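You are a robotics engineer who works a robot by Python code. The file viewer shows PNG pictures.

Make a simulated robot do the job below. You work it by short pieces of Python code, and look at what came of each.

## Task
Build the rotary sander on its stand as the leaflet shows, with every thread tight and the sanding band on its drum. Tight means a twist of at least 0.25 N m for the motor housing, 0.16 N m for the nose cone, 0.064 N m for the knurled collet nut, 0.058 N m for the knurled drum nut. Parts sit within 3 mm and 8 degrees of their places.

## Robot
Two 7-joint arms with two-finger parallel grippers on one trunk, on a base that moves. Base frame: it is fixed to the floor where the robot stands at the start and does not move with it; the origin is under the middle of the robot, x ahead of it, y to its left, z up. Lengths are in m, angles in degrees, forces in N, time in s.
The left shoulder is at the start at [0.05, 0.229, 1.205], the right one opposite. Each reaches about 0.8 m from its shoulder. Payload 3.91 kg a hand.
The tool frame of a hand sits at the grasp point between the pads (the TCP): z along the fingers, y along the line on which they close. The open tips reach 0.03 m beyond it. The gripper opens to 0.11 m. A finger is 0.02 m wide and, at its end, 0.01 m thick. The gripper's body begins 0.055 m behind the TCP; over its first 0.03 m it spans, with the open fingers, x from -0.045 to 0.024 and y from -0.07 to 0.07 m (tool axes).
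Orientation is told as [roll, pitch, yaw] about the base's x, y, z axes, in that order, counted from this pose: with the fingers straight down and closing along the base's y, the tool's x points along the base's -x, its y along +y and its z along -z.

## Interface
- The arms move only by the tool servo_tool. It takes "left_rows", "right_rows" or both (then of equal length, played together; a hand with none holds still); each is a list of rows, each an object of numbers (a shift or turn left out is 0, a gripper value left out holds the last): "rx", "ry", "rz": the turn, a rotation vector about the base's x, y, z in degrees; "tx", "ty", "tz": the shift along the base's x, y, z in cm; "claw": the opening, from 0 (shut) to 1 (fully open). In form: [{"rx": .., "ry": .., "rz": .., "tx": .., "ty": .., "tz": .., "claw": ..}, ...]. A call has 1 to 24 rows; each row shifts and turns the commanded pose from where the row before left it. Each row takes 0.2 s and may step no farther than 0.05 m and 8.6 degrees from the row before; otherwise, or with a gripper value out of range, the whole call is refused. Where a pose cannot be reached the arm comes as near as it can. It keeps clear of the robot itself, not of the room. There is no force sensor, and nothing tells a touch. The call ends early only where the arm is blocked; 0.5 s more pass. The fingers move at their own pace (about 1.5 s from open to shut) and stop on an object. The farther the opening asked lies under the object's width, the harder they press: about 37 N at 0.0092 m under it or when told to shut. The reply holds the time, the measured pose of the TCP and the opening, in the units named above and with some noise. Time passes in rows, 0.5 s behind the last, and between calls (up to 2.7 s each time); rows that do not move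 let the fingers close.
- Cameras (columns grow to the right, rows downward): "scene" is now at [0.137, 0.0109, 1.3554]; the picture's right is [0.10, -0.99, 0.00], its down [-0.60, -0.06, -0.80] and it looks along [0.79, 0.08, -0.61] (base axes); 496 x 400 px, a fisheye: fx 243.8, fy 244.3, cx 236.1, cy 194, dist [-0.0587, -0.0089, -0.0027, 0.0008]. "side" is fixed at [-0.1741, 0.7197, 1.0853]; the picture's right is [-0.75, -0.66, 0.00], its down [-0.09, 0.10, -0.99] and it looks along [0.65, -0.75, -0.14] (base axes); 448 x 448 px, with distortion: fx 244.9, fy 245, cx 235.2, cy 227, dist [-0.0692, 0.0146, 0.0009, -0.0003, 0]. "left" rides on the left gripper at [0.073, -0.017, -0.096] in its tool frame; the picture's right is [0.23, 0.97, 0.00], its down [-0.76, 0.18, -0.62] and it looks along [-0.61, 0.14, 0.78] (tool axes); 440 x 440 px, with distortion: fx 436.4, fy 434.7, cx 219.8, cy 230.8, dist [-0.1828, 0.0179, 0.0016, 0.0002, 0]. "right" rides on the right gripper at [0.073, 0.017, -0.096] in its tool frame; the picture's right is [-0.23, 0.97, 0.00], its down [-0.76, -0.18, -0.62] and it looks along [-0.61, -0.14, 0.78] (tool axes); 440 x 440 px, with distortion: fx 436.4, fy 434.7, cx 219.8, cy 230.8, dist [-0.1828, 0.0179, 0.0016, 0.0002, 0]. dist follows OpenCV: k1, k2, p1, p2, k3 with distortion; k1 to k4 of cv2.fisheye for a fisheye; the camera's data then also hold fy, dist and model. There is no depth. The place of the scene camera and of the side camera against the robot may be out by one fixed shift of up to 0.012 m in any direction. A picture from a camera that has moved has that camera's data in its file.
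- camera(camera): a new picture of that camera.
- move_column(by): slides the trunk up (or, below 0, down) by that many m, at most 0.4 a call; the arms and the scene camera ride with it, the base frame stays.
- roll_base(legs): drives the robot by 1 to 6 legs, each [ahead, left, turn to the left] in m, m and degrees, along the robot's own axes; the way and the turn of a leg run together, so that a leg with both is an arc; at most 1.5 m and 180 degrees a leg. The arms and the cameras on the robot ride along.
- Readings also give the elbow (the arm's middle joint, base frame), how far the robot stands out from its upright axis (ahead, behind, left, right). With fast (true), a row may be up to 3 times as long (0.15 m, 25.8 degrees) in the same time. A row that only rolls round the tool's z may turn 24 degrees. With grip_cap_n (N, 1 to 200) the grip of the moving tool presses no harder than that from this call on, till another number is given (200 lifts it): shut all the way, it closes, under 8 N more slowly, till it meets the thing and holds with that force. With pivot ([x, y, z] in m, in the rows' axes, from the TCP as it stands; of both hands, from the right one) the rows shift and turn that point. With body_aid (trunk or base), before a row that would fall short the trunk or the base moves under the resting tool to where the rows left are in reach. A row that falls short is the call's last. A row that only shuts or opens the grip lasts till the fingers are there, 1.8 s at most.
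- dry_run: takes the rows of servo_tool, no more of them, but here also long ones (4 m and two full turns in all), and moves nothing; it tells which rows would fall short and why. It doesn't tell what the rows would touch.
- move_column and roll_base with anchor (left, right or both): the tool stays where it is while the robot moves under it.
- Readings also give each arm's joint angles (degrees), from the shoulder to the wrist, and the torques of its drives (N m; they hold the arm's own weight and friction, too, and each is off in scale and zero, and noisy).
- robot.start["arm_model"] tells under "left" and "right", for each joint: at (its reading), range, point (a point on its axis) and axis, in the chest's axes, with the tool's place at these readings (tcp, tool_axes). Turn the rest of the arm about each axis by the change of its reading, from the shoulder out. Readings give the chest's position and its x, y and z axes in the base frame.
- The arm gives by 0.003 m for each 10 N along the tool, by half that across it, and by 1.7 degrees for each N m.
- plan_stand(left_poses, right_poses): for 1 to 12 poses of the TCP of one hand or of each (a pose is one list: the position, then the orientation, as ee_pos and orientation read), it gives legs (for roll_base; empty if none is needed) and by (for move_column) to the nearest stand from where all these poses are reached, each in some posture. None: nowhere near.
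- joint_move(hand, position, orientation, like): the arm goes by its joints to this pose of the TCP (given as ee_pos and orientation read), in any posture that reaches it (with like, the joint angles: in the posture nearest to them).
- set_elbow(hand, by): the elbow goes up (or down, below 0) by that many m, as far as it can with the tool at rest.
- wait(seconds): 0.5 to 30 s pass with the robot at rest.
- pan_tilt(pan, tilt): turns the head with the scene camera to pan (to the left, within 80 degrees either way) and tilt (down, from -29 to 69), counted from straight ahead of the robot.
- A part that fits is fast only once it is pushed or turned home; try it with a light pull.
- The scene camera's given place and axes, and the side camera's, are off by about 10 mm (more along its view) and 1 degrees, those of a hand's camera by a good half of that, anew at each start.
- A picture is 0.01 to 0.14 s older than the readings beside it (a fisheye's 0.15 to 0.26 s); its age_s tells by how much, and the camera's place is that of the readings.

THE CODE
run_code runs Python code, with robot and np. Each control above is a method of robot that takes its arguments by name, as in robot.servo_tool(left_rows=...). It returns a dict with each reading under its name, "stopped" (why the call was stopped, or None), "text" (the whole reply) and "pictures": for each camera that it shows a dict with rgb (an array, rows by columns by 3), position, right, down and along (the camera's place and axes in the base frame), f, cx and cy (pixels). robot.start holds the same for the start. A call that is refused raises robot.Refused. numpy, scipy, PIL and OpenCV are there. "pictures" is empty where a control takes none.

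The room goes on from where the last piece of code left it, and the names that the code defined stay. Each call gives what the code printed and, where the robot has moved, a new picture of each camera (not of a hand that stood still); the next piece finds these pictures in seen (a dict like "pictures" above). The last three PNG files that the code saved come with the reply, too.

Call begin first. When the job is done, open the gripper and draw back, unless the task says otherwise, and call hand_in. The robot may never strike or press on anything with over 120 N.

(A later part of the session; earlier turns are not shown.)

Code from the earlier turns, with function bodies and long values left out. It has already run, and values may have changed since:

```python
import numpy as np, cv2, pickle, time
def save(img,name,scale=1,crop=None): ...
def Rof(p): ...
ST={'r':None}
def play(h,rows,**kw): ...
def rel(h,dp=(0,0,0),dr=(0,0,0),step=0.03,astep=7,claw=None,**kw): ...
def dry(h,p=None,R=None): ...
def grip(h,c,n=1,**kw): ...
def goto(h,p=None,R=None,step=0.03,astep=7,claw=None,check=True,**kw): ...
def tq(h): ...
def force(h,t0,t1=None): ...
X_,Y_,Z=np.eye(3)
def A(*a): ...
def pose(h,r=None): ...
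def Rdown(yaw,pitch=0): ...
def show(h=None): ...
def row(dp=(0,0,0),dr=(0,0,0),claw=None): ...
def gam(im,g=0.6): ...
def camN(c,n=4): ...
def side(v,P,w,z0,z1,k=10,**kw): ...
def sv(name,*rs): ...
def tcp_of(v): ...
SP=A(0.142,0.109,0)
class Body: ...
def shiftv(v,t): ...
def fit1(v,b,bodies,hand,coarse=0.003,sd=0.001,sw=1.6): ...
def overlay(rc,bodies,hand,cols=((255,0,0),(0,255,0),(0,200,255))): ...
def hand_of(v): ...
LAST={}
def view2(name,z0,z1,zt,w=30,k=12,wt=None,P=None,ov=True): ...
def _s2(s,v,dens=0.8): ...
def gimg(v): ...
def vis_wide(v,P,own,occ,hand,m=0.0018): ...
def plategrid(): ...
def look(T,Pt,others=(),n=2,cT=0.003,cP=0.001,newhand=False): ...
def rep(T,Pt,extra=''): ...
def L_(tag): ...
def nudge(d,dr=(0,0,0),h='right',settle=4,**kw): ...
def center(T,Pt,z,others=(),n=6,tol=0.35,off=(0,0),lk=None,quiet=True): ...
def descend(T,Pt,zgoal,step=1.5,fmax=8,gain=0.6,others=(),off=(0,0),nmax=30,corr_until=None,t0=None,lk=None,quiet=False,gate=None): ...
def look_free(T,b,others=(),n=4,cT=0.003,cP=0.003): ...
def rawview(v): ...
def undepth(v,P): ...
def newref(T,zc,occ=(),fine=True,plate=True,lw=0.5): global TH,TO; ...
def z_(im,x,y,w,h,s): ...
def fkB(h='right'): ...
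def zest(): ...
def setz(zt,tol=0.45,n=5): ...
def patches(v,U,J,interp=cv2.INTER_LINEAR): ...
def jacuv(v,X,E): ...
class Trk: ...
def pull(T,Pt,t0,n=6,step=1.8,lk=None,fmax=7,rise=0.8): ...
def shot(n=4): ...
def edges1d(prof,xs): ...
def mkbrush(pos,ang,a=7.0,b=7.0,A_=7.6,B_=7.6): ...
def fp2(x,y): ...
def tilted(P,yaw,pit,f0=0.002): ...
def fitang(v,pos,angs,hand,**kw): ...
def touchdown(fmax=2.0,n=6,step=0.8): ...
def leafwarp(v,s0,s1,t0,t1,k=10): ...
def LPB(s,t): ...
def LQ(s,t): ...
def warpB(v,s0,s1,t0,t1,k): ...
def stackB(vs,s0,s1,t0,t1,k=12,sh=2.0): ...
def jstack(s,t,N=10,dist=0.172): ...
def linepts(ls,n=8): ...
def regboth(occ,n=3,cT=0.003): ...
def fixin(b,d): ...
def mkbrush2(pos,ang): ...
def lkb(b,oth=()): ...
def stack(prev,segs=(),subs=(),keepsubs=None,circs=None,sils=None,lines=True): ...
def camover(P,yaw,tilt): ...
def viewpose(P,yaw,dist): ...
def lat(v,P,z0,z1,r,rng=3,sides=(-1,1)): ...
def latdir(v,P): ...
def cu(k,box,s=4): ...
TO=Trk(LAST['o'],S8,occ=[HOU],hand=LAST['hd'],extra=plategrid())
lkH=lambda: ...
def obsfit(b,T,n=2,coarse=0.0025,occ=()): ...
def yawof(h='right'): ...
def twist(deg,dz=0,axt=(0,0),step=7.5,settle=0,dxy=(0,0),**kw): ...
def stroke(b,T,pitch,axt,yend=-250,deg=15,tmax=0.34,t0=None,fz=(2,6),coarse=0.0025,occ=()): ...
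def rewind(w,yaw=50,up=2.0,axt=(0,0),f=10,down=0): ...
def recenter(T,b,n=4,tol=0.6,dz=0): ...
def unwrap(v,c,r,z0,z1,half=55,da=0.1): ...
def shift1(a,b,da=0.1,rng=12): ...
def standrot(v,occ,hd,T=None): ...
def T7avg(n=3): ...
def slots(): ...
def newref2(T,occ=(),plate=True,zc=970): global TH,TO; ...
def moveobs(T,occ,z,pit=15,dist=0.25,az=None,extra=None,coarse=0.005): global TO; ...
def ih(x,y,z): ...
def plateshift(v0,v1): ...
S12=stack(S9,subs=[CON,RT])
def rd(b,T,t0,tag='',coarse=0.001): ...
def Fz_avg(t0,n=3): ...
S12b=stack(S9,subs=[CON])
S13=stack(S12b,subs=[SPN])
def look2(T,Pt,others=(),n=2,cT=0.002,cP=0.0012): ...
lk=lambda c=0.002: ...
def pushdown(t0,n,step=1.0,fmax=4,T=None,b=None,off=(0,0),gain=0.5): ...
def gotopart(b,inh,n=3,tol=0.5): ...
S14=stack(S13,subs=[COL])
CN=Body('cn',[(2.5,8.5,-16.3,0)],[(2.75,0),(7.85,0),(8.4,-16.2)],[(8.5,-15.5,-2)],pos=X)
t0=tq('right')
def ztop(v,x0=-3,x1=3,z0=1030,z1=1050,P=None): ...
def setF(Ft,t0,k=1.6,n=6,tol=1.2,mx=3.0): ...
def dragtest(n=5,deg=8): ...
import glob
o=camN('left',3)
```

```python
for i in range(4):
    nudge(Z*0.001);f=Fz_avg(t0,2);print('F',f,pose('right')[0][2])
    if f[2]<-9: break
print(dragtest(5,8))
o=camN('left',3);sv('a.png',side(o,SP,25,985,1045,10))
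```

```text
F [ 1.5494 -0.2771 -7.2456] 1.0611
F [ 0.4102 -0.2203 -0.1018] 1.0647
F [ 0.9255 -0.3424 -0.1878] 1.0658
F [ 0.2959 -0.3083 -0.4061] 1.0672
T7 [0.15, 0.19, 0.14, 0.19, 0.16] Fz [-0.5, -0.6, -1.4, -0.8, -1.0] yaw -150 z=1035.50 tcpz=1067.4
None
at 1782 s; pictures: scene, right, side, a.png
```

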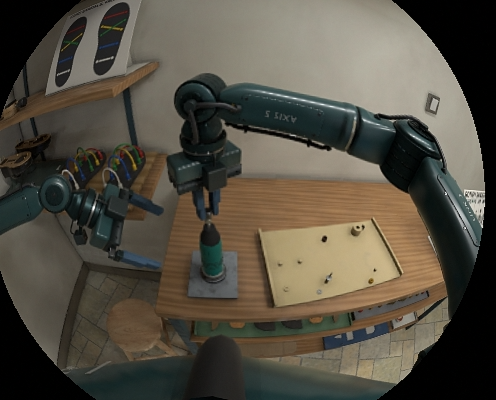

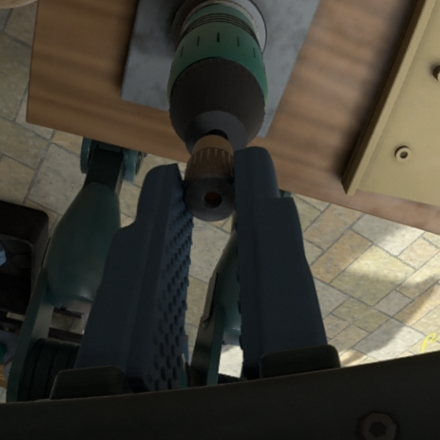

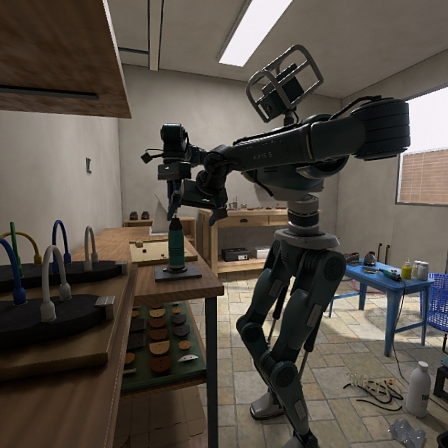

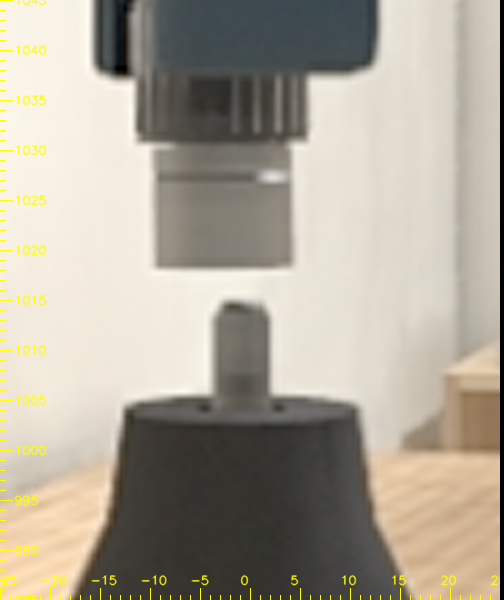

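```python
rel('right',Z*0.025,step=0.005)
show()
print('S12b',S12b.segs,S12b.circs.tolist(),S12b.sils.tolist(),[(c,s.name) for c,s in getattr(S12b,'subs',[])],S12b.pos)
print('S13',S13.segs[-3:],[(c,s.name,s.circs.tolist(),s.sils.tolist()) for c,s in getattr(S13,'subs',[])])
print('S14',[(c,s.name,s.segs,s.circs.tolist(),s.sils.tolist()) for c,s in getattr(S14,'subs',[])])
print('CN',CN.segs,CN.circs.tolist(),CN.sils.tolist(),CN.ax,CN.inhand)
o=camN('left',3);hd=(*pose('right'),ST['r']['right_gripper_width'])
o=TO.reg(o,[],hd,coarse=0.004,sd=0.0004);print(o['reg'])
sv('a.png',overlay(side(o,SP,25,985,1075,10),[S12b],hd))
```

```text
left [  24.6   73.5 1024. ] [ 14.8 -46.8 -94.2] w 0.1093 q [ 73  70 -85 122 106 -41 -49] el [-0.33 -0.16  1.18]
right [ 141.2  113.1 1091.5] [  -0.3   -0.1 -149.9] w 0.0158 q [ 95   7 -85  83 -85  96  46] el [0.43 0.02 1.25]
S12b [(0, 33.3, 833, 842), (0, 24.5, 842, 848.5), (0, 21.7, 847, 859), (19.7, 21.7, 859, 863), (0, 11.5, 859, 866), (10, 11.5, 866, 867.5), (22, 26.1, 848.5, 857.6), (12, 19.1, 859, 867.1), (6.7, 19, 867, 879.2), (6.7, 16.6, 879.2, 883.1), (5.5, 15.6, np.float64(967.0), np.float64(969.4)), (9.8, 15.6, np.float64(969.4), np.float64(972.0)), (5.5, 23.1, np.float64(942.0), np.float64(967.0), 20.6), (0, 23.0, np.float64(858.2), np.float64(942.0)), (4.2, 12.9, np.float64(992.1999999999999), np.float64(1004.1999999999999), 11.0), (4.2, 20.0, np.float64(977.1999999999999), np.float64(992.1999999999999), 12.9), (16, 20.1, np.float64(968.1999999999999), np.float64(977.1999999999999))] [[33.16, 841.64]] [[33.2, 835.0, 840.0]] [(array([ -0.5,   0.6, 857.7]), 'rg'), (array([  0.1,  -0.3, 972. ]), 'hou'), (array([   0.1,   -0.3, 1004.2]), 'cone')] [0.142 0.109 0.   ]
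S13 [(16, 20.1, np.float64(968.1999999999999), np.float64(977.1999999999999)), (3.5, 4.6, np.float64(1018.1203815574956), np.float64(1026.9203815574956)), (0, 6.5, np.float64(1005.9203815574956), np.float64(1018.1203815574956))] [(array([ -0.5,   0.6, 857.7]), 'rg', [[26.0, 0.0], [22.15, 0.0], [25.8, -9.15]], [[26.2, -8.0, -1.0]]), (array([  0.1,  -0.3, 972. ]), 'hou', [[21.145954376224903, -4.871331503104657], [24.461372346415022, -113.94223505545983], [24.965157848855487, -83.17868770236093], [25.085004979304816, -80.73332241256935], [24.902598367136786, -76.26306593955515], [24.773130639086503, -73.88702355297929], [24.880043877592, -69.25718906822705], [24.63931516217127, -66.96753609957462], [24.56032170870184, -62.44863824717835], [24.55637234730813, -59.98426126579205]], [[24.409309829816042, -111.0, -86.0], [24.45519058893451, -57.0, -44.0]]), (array([   0.1,   -0.3, 1004.2]), 'cone', [[11.594082053385895, 0.14628393194252853], [4.328927004983751, 0.2660867260757633], [20.35, -36.33837834501874]], [[20.45, -35.5, -28.0]]), (array([  -0.2317,   -0.3953, 1026.9204]), 'spn', [[3.46362644979526, -0.31255675351157036], [4.220461237647296, -0.335931247911357], [7.034886225075929, -9.137240470871323], [7.036796474112124, -20.77079607766182]], [[4.955334676655888, -8.3, -0.7], [6.978237095603062, -20.6, -16.5]])]
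S14 [(array([ -0.5,   0.6, 857.7]), 'rg', [], [[26.0, 0.0], [22.15, 0.0], [25.8, -9.15]], [[26.2, -8.0, -1.0]]), (array([  0.1,  -0.3, 972. ]), 'hou', [(5.5, 16, -5, -2.6), (9.8, 16, -2.6, 0), (5.5, 23.5, -30, -5, 21), (0, 24.5, -113.8, -30)], [[21.145954376224903, -4.871331503104657], [24.461372346415022, -113.94223505545983], [24.965157848855487, -83.17868770236093], [25.085004979304816, -80.73332241256935], [24.902598367136786, -76.26306593955515], [24.773130639086503, -73.88702355297929], [24.880043877592, -69.25718906822705], [24.63931516217127, -66.96753609957462], [24.56032170870184, -62.44863824717835], [24.55637234730813, -59.98426126579205]], [[24.409309829816042, -111.0, -86.0], [24.45519058893451, -57.0, -44.0]]), (array([   0.1,   -0.3, 1004.2]), 'cone', [(4.2, 13.3, -12, 0, 11.4), (4.2, 20.4, -27, -12, 13.3), (16, 20.5, -36, -27)], [[11.594082053385895, 0.14628393194252853], [4.328927004983751, 0.2660867260757633], [20.35, -36.33837834501874]], [[20.45, -35.5, -28.0]]), (array([  -0.2317,   -0.3953, 1026.9204]), 'spn', [(3.5, 5, -8.8, 0), (0, 6.9, -21, -8.8)], [[3.46362644979526, -0.31255675351157036], [4.220461237647296, -0.335931247911357], [7.034886225075929, -9.137240470871323], [7.036796474112124, -20.77079607766182]], [[4.955334676655888, -8.3, -0.7], [6.978237095603062, -20.6, -16.5]]), (array([  -0.3,    0. , 1032.2]), 'col', [(2, 4.2, -4.5, 0, 3.6), (0, 2.8, -14.4, -4.5)], [[1.9, 0.0], [3.6, -0.1]], [[4.15, -3.6, -1.6]])]
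CN [(2.5, 8.5, -17, 0)] [[2.9209226018061094, -0.17573779165952003], [7.640953438933917, -0.34233952988079974], [8.469013006606525, -16.760609895424317]] [[8.58420428603066, -16.0, -2.0]] [-0.0001 -0.0003  0.    ] [-0.0025 -0.0088  0.1261]
(array([-0.55,  1.28, -0.13]), 730, np.float64(0.87))
at 1783 s; pictures: scene, right, side, a.png
```

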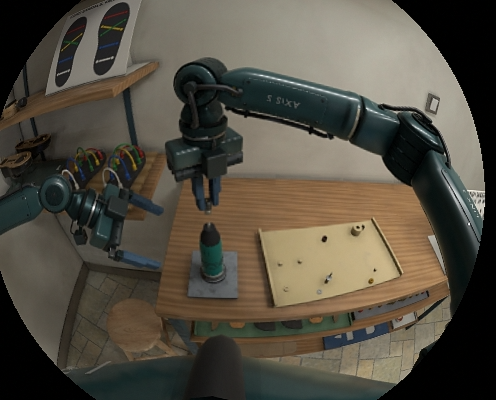

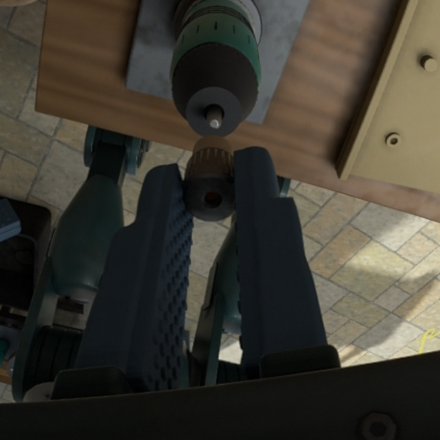

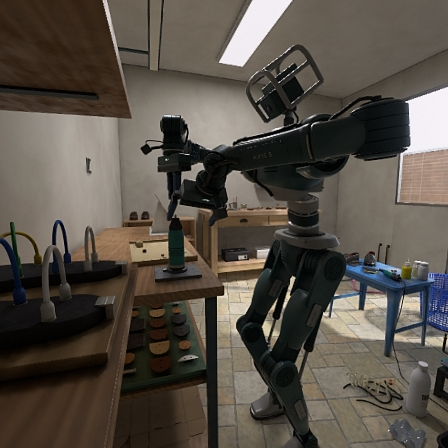

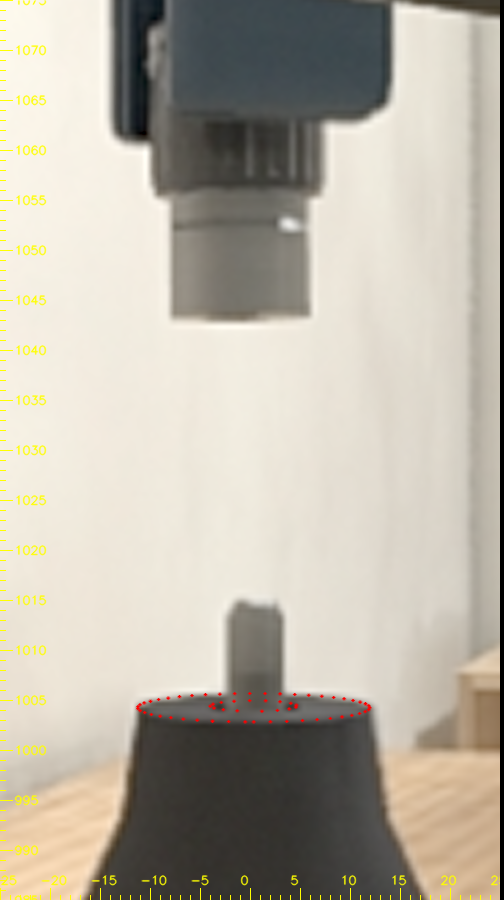

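```python
def Rside(az,pit=0):
    z=A(np.cos(np.radians(az))*np.cos(np.radians(pit)),np.sin(np.radians(az))*np.cos(np.radians(pit)),-np.sin(np.radians(pit)))
    y=np.cross(z,-Z);y/=np.linalg.norm(y);x=np.cross(y,z);return np.c_[x,y,z]
pL,RL=pose('left');print(np.round(RL,2));print(np.round(Rside(15,43),2))
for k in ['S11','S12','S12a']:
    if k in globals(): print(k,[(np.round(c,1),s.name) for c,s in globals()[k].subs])
print(dry('right',A(0.141,0.113,1.125)))
for az in (15,30,45,60):
    for pit in (0,15):
        R=Rside(az,pit);P=A(0.141,0.113,1.078)-R[:,2]*0.06
        print(az,pit,dry('left',P,R)[:260].replace('\n',' | '))
```

```text
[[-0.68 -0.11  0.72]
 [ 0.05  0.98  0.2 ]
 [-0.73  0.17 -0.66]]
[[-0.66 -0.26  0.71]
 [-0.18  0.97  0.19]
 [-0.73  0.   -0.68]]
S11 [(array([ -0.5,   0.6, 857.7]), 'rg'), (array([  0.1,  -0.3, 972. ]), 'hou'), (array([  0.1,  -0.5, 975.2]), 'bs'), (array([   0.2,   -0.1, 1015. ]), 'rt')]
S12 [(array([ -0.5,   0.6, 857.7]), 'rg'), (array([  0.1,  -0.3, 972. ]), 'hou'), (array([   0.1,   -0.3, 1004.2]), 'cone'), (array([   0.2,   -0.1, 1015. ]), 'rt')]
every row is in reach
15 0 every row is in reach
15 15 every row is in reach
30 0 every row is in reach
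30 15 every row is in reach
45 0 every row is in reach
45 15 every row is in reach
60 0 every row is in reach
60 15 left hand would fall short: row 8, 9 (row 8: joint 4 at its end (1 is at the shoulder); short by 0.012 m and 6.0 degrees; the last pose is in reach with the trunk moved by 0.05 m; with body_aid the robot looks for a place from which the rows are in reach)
at 1783 s; pictures: scene, side
```

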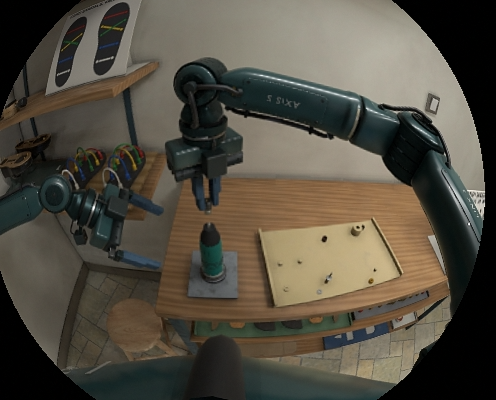

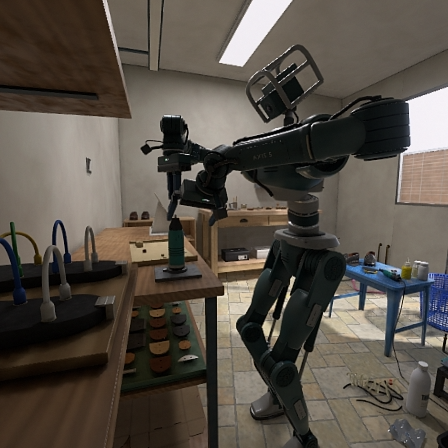

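```python
OBSL=pose('left')
goto('right',A(0.141,0.111,1.125),Rdown(-50),step=0.01)
goto('right',A(0.141,0.111,1.125),Rdown(-50))
RS=Rside(25,0)
pr,Rr=pose('right');PP=A(pr[0],pr[1],pr[2]-0.0485)
goto('left',PP-RS[:,2]*0.095,RS,step=0.015,astep=5,claw=0.3)
goto('left',PP-RS[:,2]*0.06,RS,step=0.01)
show()
o=camN('left',2);h=camN('right',2)
save(np.hstack([gam(o['rgb']),gam(h['rgb'])]),'a.png')
```

```text
left [  89.4   87.1 1076.9] [  99.3  -89.8 -164.3] w 0.0329 q [ 32  61 -50 124 143 -12 -81] el [-0.31 -0.19  1.08]
right [ 140.2  111.2 1125.8] [  0.   -0.3 -50.1] w 0.0158 q [ 98   6 -80  80 -84 102 -54] el [0.42 0.02 1.25]
at 1791 s; pictures: scene, right, left, side, a.png
```

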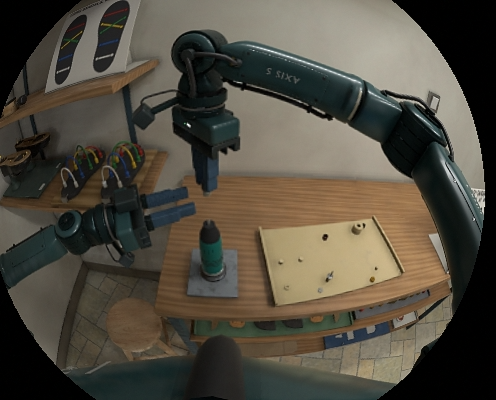

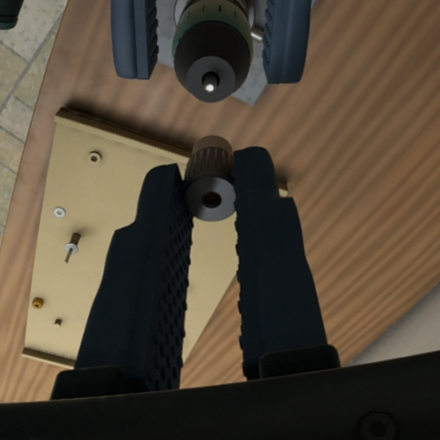

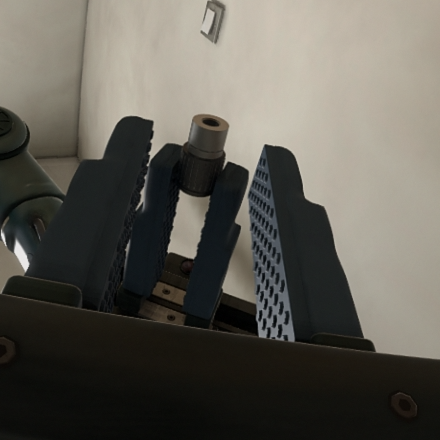

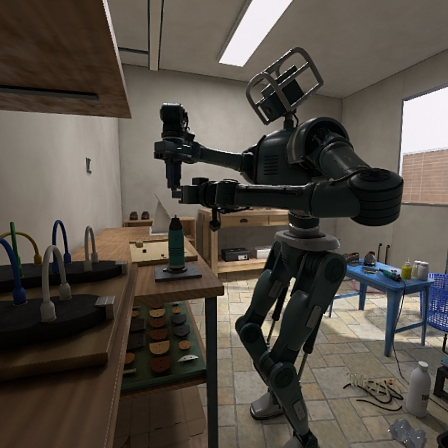

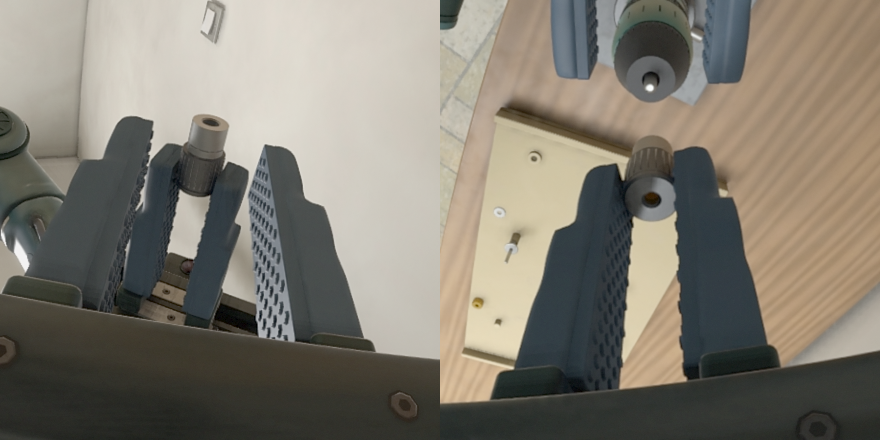

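```python
SUB=Body('sub',[(2.5,8.5,-16.8,0),(2.9,6.95,-29.2,-16.8)],[(8.47,-16.76),(7.0,-29.2),(3.1,-29.2)],[(8.55,-16,-11),(6.98,-28.6,-21.5)])
def leftsee(b,coarse=0.003,sd=0.0008,n=2,occ=()):
    o=camN('left',n);h=camN('right',1)
    o=shiftv(o,(o['tcp'][0]-tcp_of(o)[0])/2);h=shiftv(h,(h['tcp'][0]-tcp_of(h)[0])/2)
    b.pos=h['position']+Rof(h)@b.inhand
    t,rms,q,H=fit1(o,b,[b]+list(occ),hand_of(o),coarse=coarse,sd=sd);b.pos=b.pos+t
    p,R=tcp_of(o);LAST.update(lo=o,lh=h)
    return R.T@(b.pos-p)*1000,np.round(t*1000,1),round(q,2)
SUB.inhand=CN.inhand.copy()
print(leftsee(SUB))
sv('a.png',overlay(side(LAST['lo'],SUB.pos,25,SUB.pos[2]*1000-45,SUB.pos[2]*1000+10,10),[SUB],hand_of(LAST['lo'])))
```

```text
(array([-28.9218,   1.604 ,  58.104 ]), array([ 0.8, -0.2,  0.6]), 0.51)
at 1791 s; pictures: a.png
```

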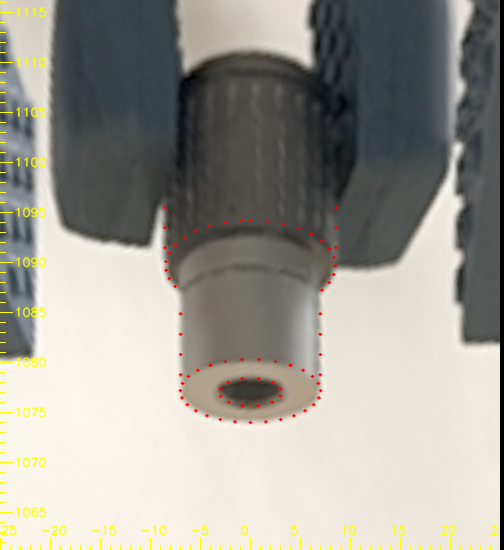

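```python
def leftgo(b,goal,n=4,tol=0.5,first=None):
    for i in range(n):
        x,t,q=leftsee(b,coarse=0.002);e=x-A(*goal);print(np.round(x,1),t,q)
        if i>0 and np.abs(e[:2]).max()<tol and abs(e[2])<1.5: break
        R=pose('left')[1];rel('left',R@e/1000*(1 if i==0 else 0.7),step=0.006);play('left',[row()]*2)
    return x
print(leftgo(SUB,(-28.9,0,20)))
show()
o=camN('left',2);h=camN('right',2)
save(np.hstack([gam(o['rgb']),gam(h['rgb'])]),'a.png')
```

```text
[-28.9   1.6  58.1] [ 0.8 -0.2  0.6] 0.52
[-30.4   1.7  21.7] [0.3 0.4 0.9] 0.49
[-28.1   1.1  19.7] [ 0.8 -0.3  1.1] 0.45
[-29.4   0.3  19.8] [0.5 0.3 0.9] 0.45
[-29.397    0.2552  19.7824]
left [ 123.5  105.7 1077. ] [  86.   -89.9 -151.2] w 0.0329 q [ 43  56 -62 121 138  -7 -76] el [-0.3  -0.15  1.08]
right [ 140.3  111.4 1125.7] [  0.   -0.3 -50.1] w 0.0158 q [ 98   6 -80  80 -84 102 -54] el [0.42 0.02 1.25]
at 1795 s; pictures: scene, left, side, a.png
```

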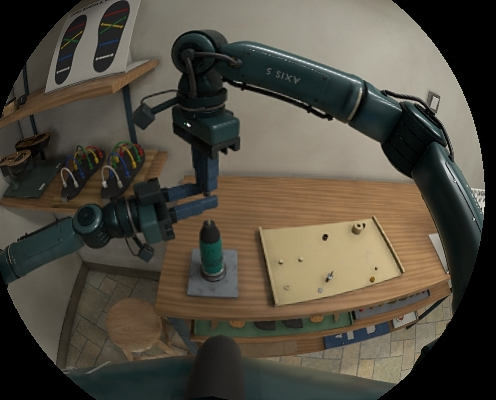

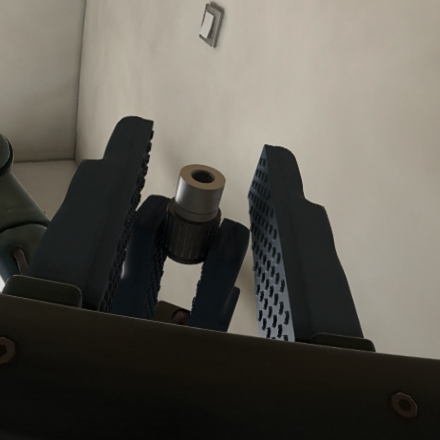

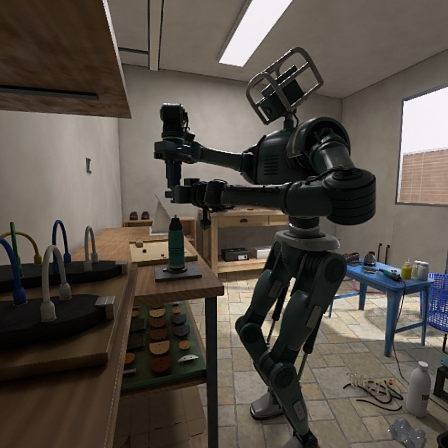

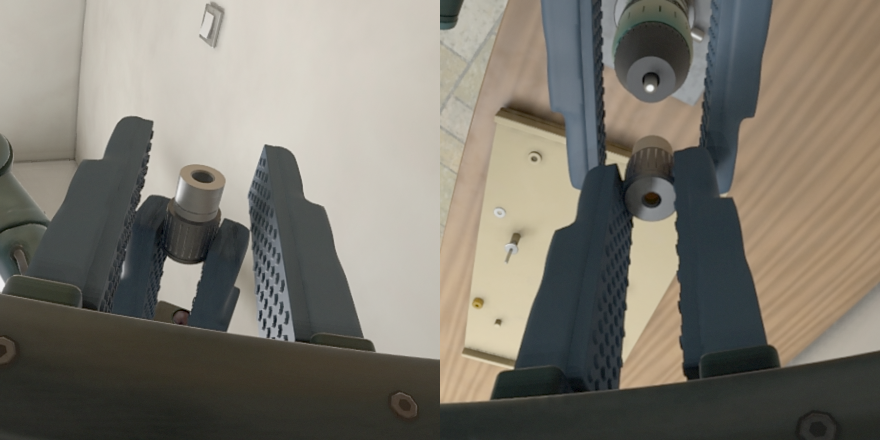

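```python
h=camN('right',3);p,R=tcp_of(h);X=h['position']+Rof(h)@CN.inhand;axt=(R.T@(X-p))[:2]*1000;print('axt',axt)
H0=h
T=[]
for i in range(5):
    r=twist(4,axt=axt);T.append((r['right_joint torques'][6],round(yawof(),1)))
print(T)
t0=tq('right');tl0=tq('left')
print(leftsee(SUB))
grip('left',0.0,grip_cap_n=8);print(ST['r']['left_gripper_width'],Fz_avg(t0,2))
grip('left',0.0,grip_cap_n=20);print(ST['r']['left_gripper_width'],Fz_avg(t0,2))
print(leftsee(SUB))
o=camN('left',2);h=camN('right',2)
save(np.hstack([gam(o['rgb']),gam(h['rgb'])]),'a.png')
```

```text
axt [-0.3 -0. ]
[(0.17, np.float64(-53.9)), (0.13, np.float64(-57.8)), (0.17, np.float64(-62.0)), (0.19, np.float64(-65.9)), (0.19, np.float64(-69.6))]
(array([-29.3169,   0.6225,  20.1611]), array([-0.4,  1.4,  0.8]), 0.52)
0.0135 [ 0.454  -0.214   0.1085]
0.0134 [-0.1958 -0.9594 -0.1445]
(array([-29.1502,  -0.2662,  20.0141]), array([-0.4,  2. ,  0.7]), 0.59)
at 1802 s; pictures: scene, right, left, side, a.png
```

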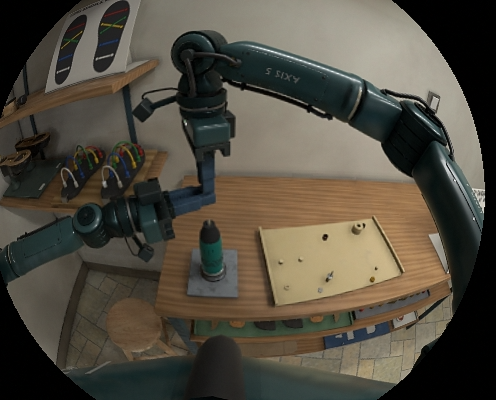

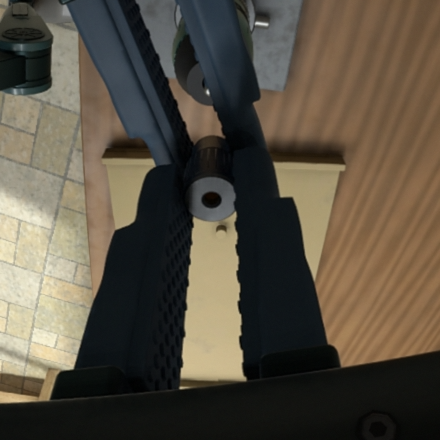

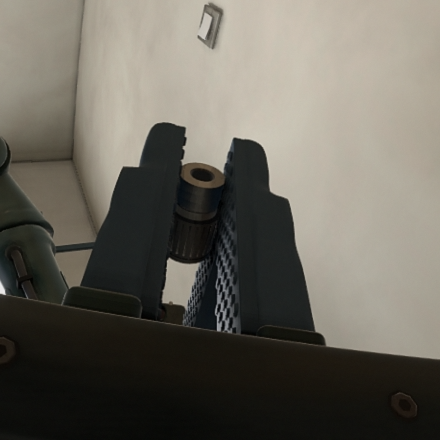

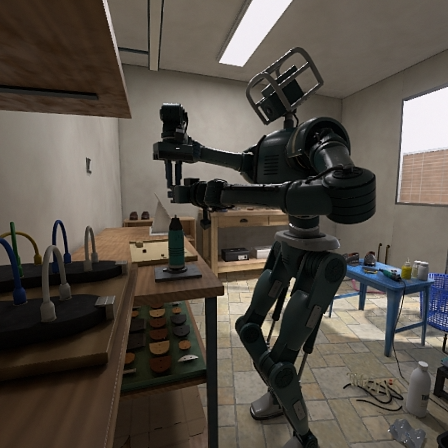

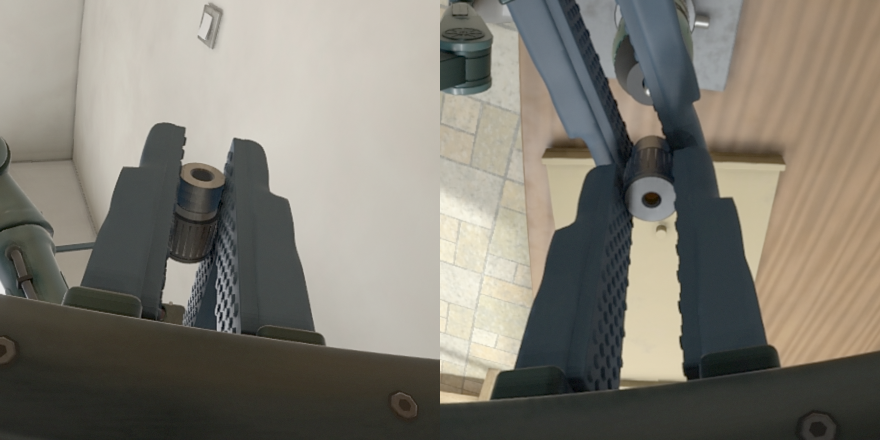

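```python
grip('left',0.0,grip_cap_n=200);print(ST['r']['left_gripper_width'])
PICS=[(yawof(),camN('left',2),camN('right',2))]
LOG=[]
for i in range(12):
    r=twist(4,axt=axt);T7=r['right_joint torques'][6];f=-force('right',t0,np.array(r['right_joint torques']))[:3] if False else None
    LOG.append((round(float(yawof()),1),T7));PICS.append((yawof(),camN('left',2),camN('right',2)))
    if len(LOG)>1 and (LOG[-1][1]+LOG[-2][1])/2>0.31: break
print(LOG);print(Fz_avg(t0,2),ST['r']['left_gripper_width'],ST['r']['right_gripper_width'])
def crop(v,x0,y0,x1,y1,s=4,g=0.5): return cv2.resize(gam(np.asarray(v['rgb'])[y0:y1,x0:x1],g),None,fx=s,fy=s,interpolation=cv2.INTER_CUBIC)
idx=[0,len(PICS)//3,2*len(PICS)//3,len(PICS)-1]
save(np.vstack([np.hstack([crop(PICS[i][1],150,150,250,275) for i in idx]),np.hstack([crop(PICS[i][2],160,120,260,230) for i in idx])]),'a.png')
```

```text
0.0128
[(-74.0, 0.28), (-78.0, 0.3), (-81.8, 0.32), (-85.9, 0.32)]
[-1.0982 -0.8086 -0.1033] 0.0127 0.0158
at 1806 s; pictures: scene, right, side, a.png
```

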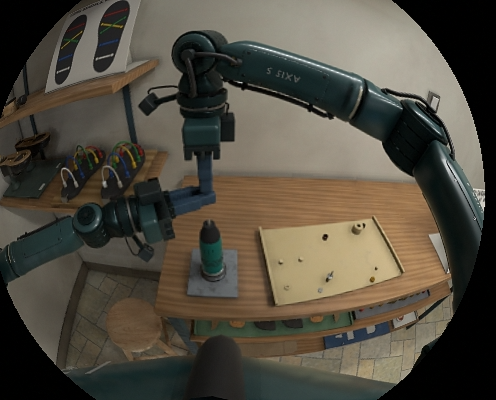

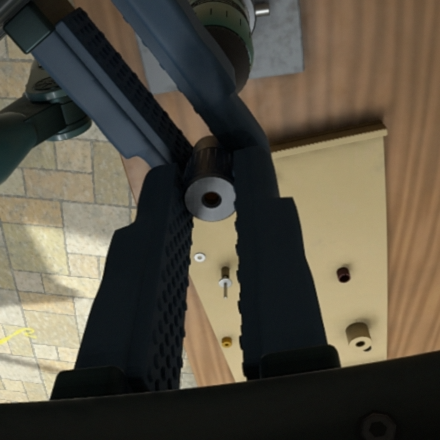

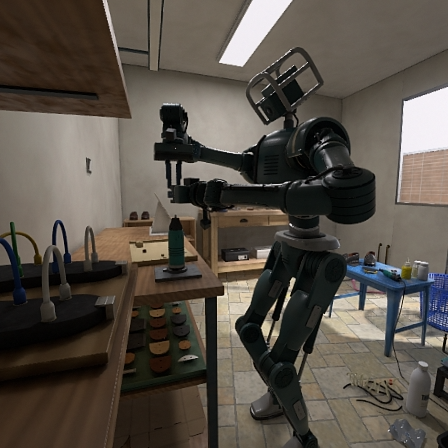

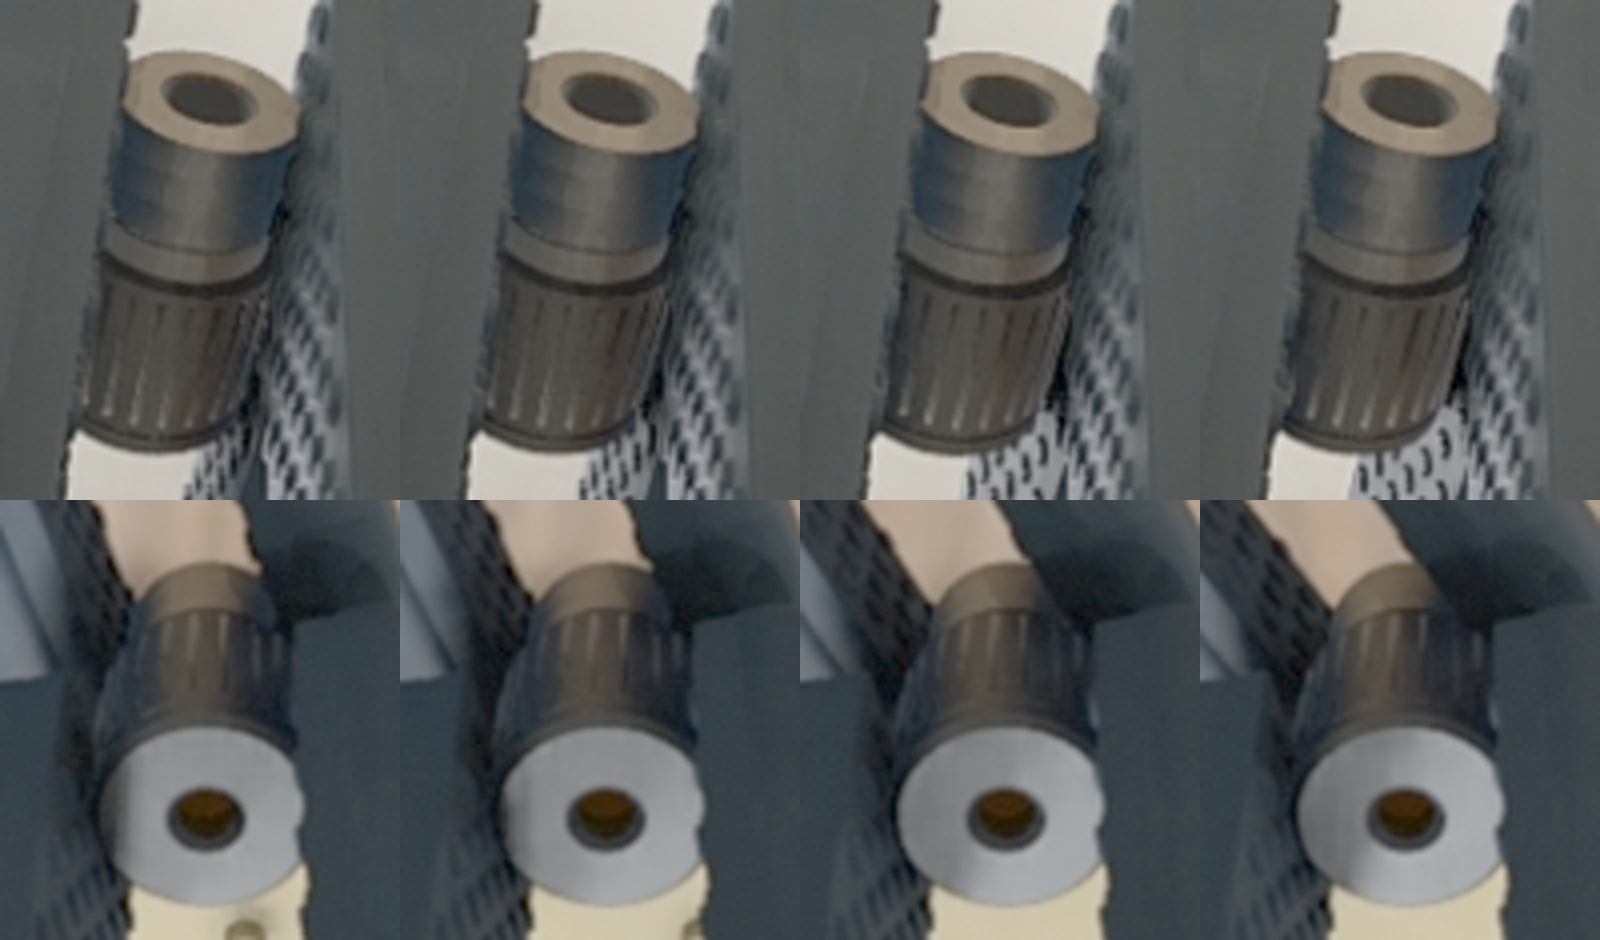

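```python
T=[]
for i in range(2):
    r=twist(3,axt=axt);T.append((r['right_joint torques'][6],round(float(yawof()),1)))
print('held',T,[play('right',[row()])['right_joint torques'][6] for _ in range(3)])
grip('left',0.3);print(ST['r']['left_gripper_width'])
T=[]
for i in range(5):
    r=twist(3,axt=axt);T.append((r['right_joint torques'][6],round(float(yawof()),1)))
print('free',T)
print(leftsee(SUB))
sv('a.png',overlay(side(LAST['lo'],SUB.pos,25,SUB.pos[2]*1000-45,SUB.pos[2]*1000+10,10),[SUB],hand_of(LAST['lo'])))
```

```text
held [(0.33, -88.7), (0.36, -91.8)] [0.28, 0.29, 0.27]
0.0326
free [(0.15, -94.6), (0.18, -97.7), (0.21, -100.6), (0.16, -103.7), (0.11, -106.9)]
(array([-28.4504,   0.5886,  20.2064]), array([-0.2,  1. ,  0.7]), 0.55)
at 1811 s; pictures: scene, right, left, side, a.png
```

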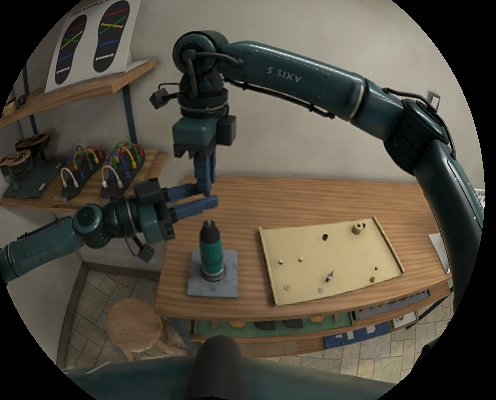

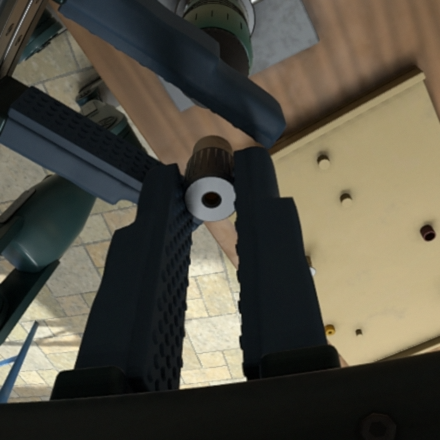

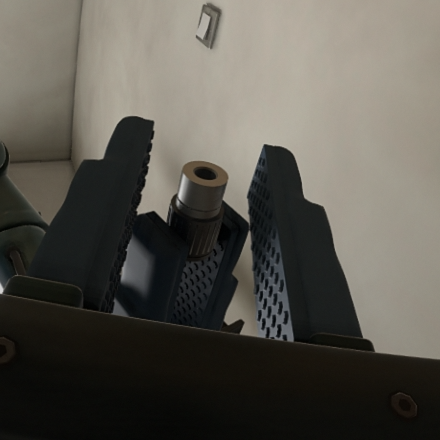

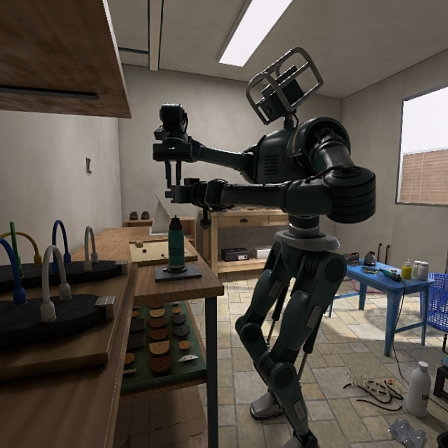

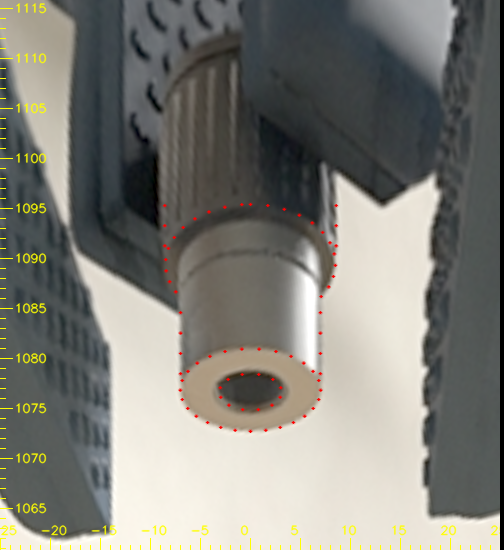

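```python
rel('left',-pose('left')[1][:,2]*0.075,step=0.01)
goto('left',*OBSL,step=0.015,astep=5,claw=1.0);goto('left',*OBSL)
twist(-(50-yawof()),axt=axt,step=12)
goto('right',A(SP[0],SP[1],1.078),Rdown(50),step=0.008);goto('right',A(SP[0],SP[1],1.075),Rdown(50))
show()
SUB.circs=np.array([(2.92,-0.18),(7.64,-0.34),(8.47,-16.76),(7.0,-29.2)]);SUB.sils=np.array([(8.55,-16,-11),(6.98,-28.6,-18)])
LAST.pop('opos',None)
look(S12,SUB,n=3,cT=0.004,cP=0.002);rep(S12,SUB)
view2('a.png',995,1065,SUB.pos[2]*1000,w=22,k=10)
```

```text
left [  24.2   73.4 1024.3] [ 14.7 -47.  -94.3] w 0.1097 q [ 52  68 -58 122 101 -50 -46] el [-0.33 -0.17  1.14]
right [ 142.8  109.3 1076.1] [ 0.1  0.  49.7] w 0.0158 q [  92    7  -83   84  -89   98 -153] el [0.42 0.02 1.22]
d=(+1.35,-1.70) z=1056.26 res=0.12 q=[0.59, 0.68] reg=0.84,0.85 sl=(0.3,-0.2,0.8)
at 1822 s; pictures: scene, right, left, side, a.png
```

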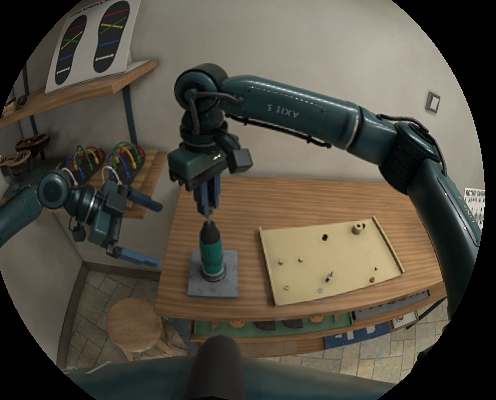

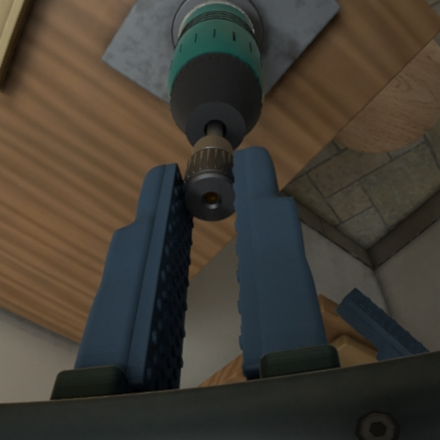

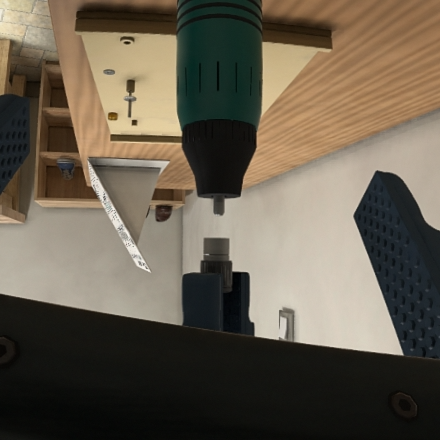

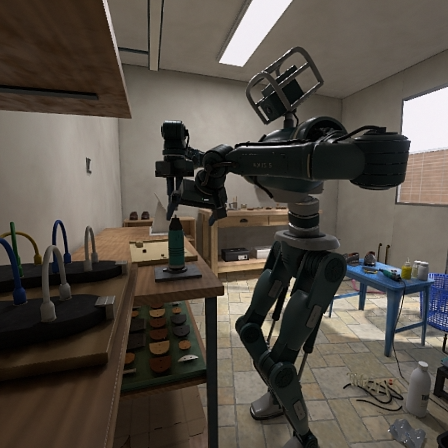

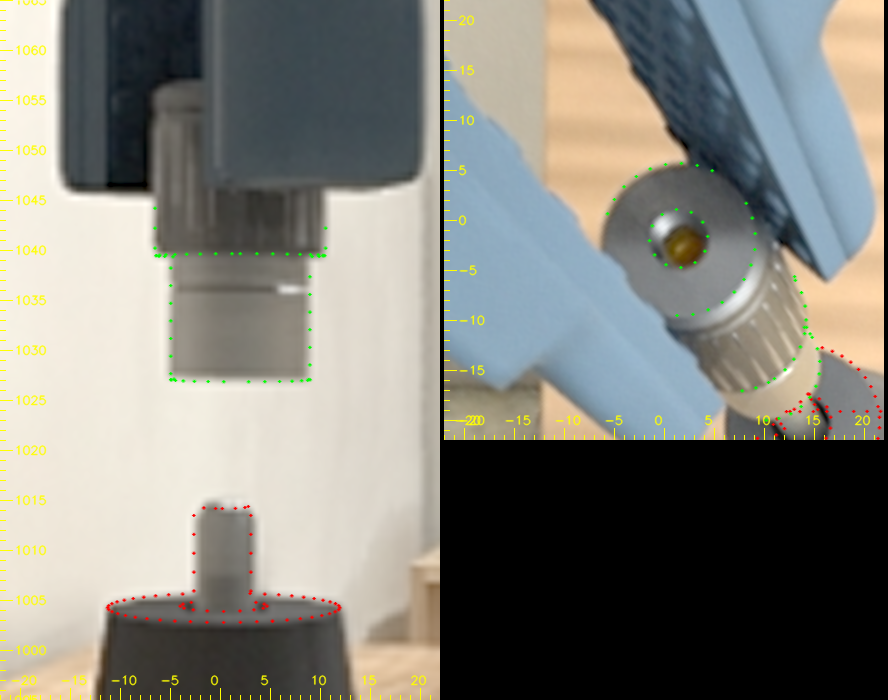

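```python
look(S12,SUB,n=2,cT=0.002,cP=0.001,newhand=True)
OFF=(0.0,-0.25)
center(S12,SUB,1046.5,off=OFF)
why=descend(S12,SUB,1035.3,step=1.2,fmax=6,off=OFF,gate=(1042.5,1046,0.45))
view2('a.png',995,1055,SUB.pos[2]*1000,w=22,k=10)
```

```text
d=(+0.26,-0.42) z=1046.32 res=0.11 q=[0.61, 0.7] reg=0.85,0.87 sl=(0.0,-0.0,-0.1) centred in 1
d=(+0.25,-0.35) z=1044.67 res=0.06 q=[0.61, 0.65] reg=0.85,0.87 sl=(-0.1,0.1,-0.3) F=[-0. -0. -0.] lag=0.0
d=(+0.13,-0.33) z=1043.53 res=0.01 q=[0.61, 0.67] reg=0.84,0.87 sl=(-0.1,0.0,-0.4) F=[ 0.   0.2 -0.3] lag=0.1
d=(+0.26,-0.37) z=1042.36 res=0.11 q=[0.57, 0.72] reg=0.84,0.87 sl=(-0.1,0.1,-0.3) F=[-0.2  0.4 -0. ] lag=0.1
d=(+0.22,-0.33) z=1042.43 res=0.08 q=[0.57, 0.71] reg=0.83,0.87 sl=(-0.1,0.1,-0.4) F=[ 0.9  0.3 -0.2] lag=1.4
d=(-0.92,-0.31) z=1040.32 res=0.01 q=[0.57, 0.66] reg=0.85,0.88 sl=(-0.2,0.2,-0.7) F=[-0.5  0.3  0.1] lag=0.3
d=(-0.30,-1.27) z=1038.65 res=0.02 q=[0.54, 0.65] reg=0.8,0.88 sl=(-0.3,0.5,-1.1) F=[ 1.3 -0.  -0.2] lag=0.0
d=(-0.38,-0.19) z=1037.49 res=0.1 q=[0.54, 0.59] reg=0.83,0.88 sl=(-0.2,0.2,-0.9) F=[-0.4  0.3 -0. ] lag=0.0
d=(-0.23,+0.78) z=1036.31 res=0.03 q=[0.49, 0.62] reg=0.86,0.89 sl=(-0.2,0.2,-0.7) F=[ 0.7  0.4 -0.2] lag=0.1
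d=(+0.72,-0.13) z=1036.18 res=0.11 q=[0.54, 0.67] reg=0.81,0.89 sl=(-0.1,0.1,-0.6) F=[ 1.5  0.1 -0.1] lag=0.9
d=(-0.53,-0.44) z=1034.78 res=0.01 q=[0.5, 0.7] reg=0.81,0.94 sl=(-0.1,0.2,-0.7) F=[0.1 0.3 2.4] lag=0.3
goal
at 1834 s; pictures: scene, right, side, a.png
```

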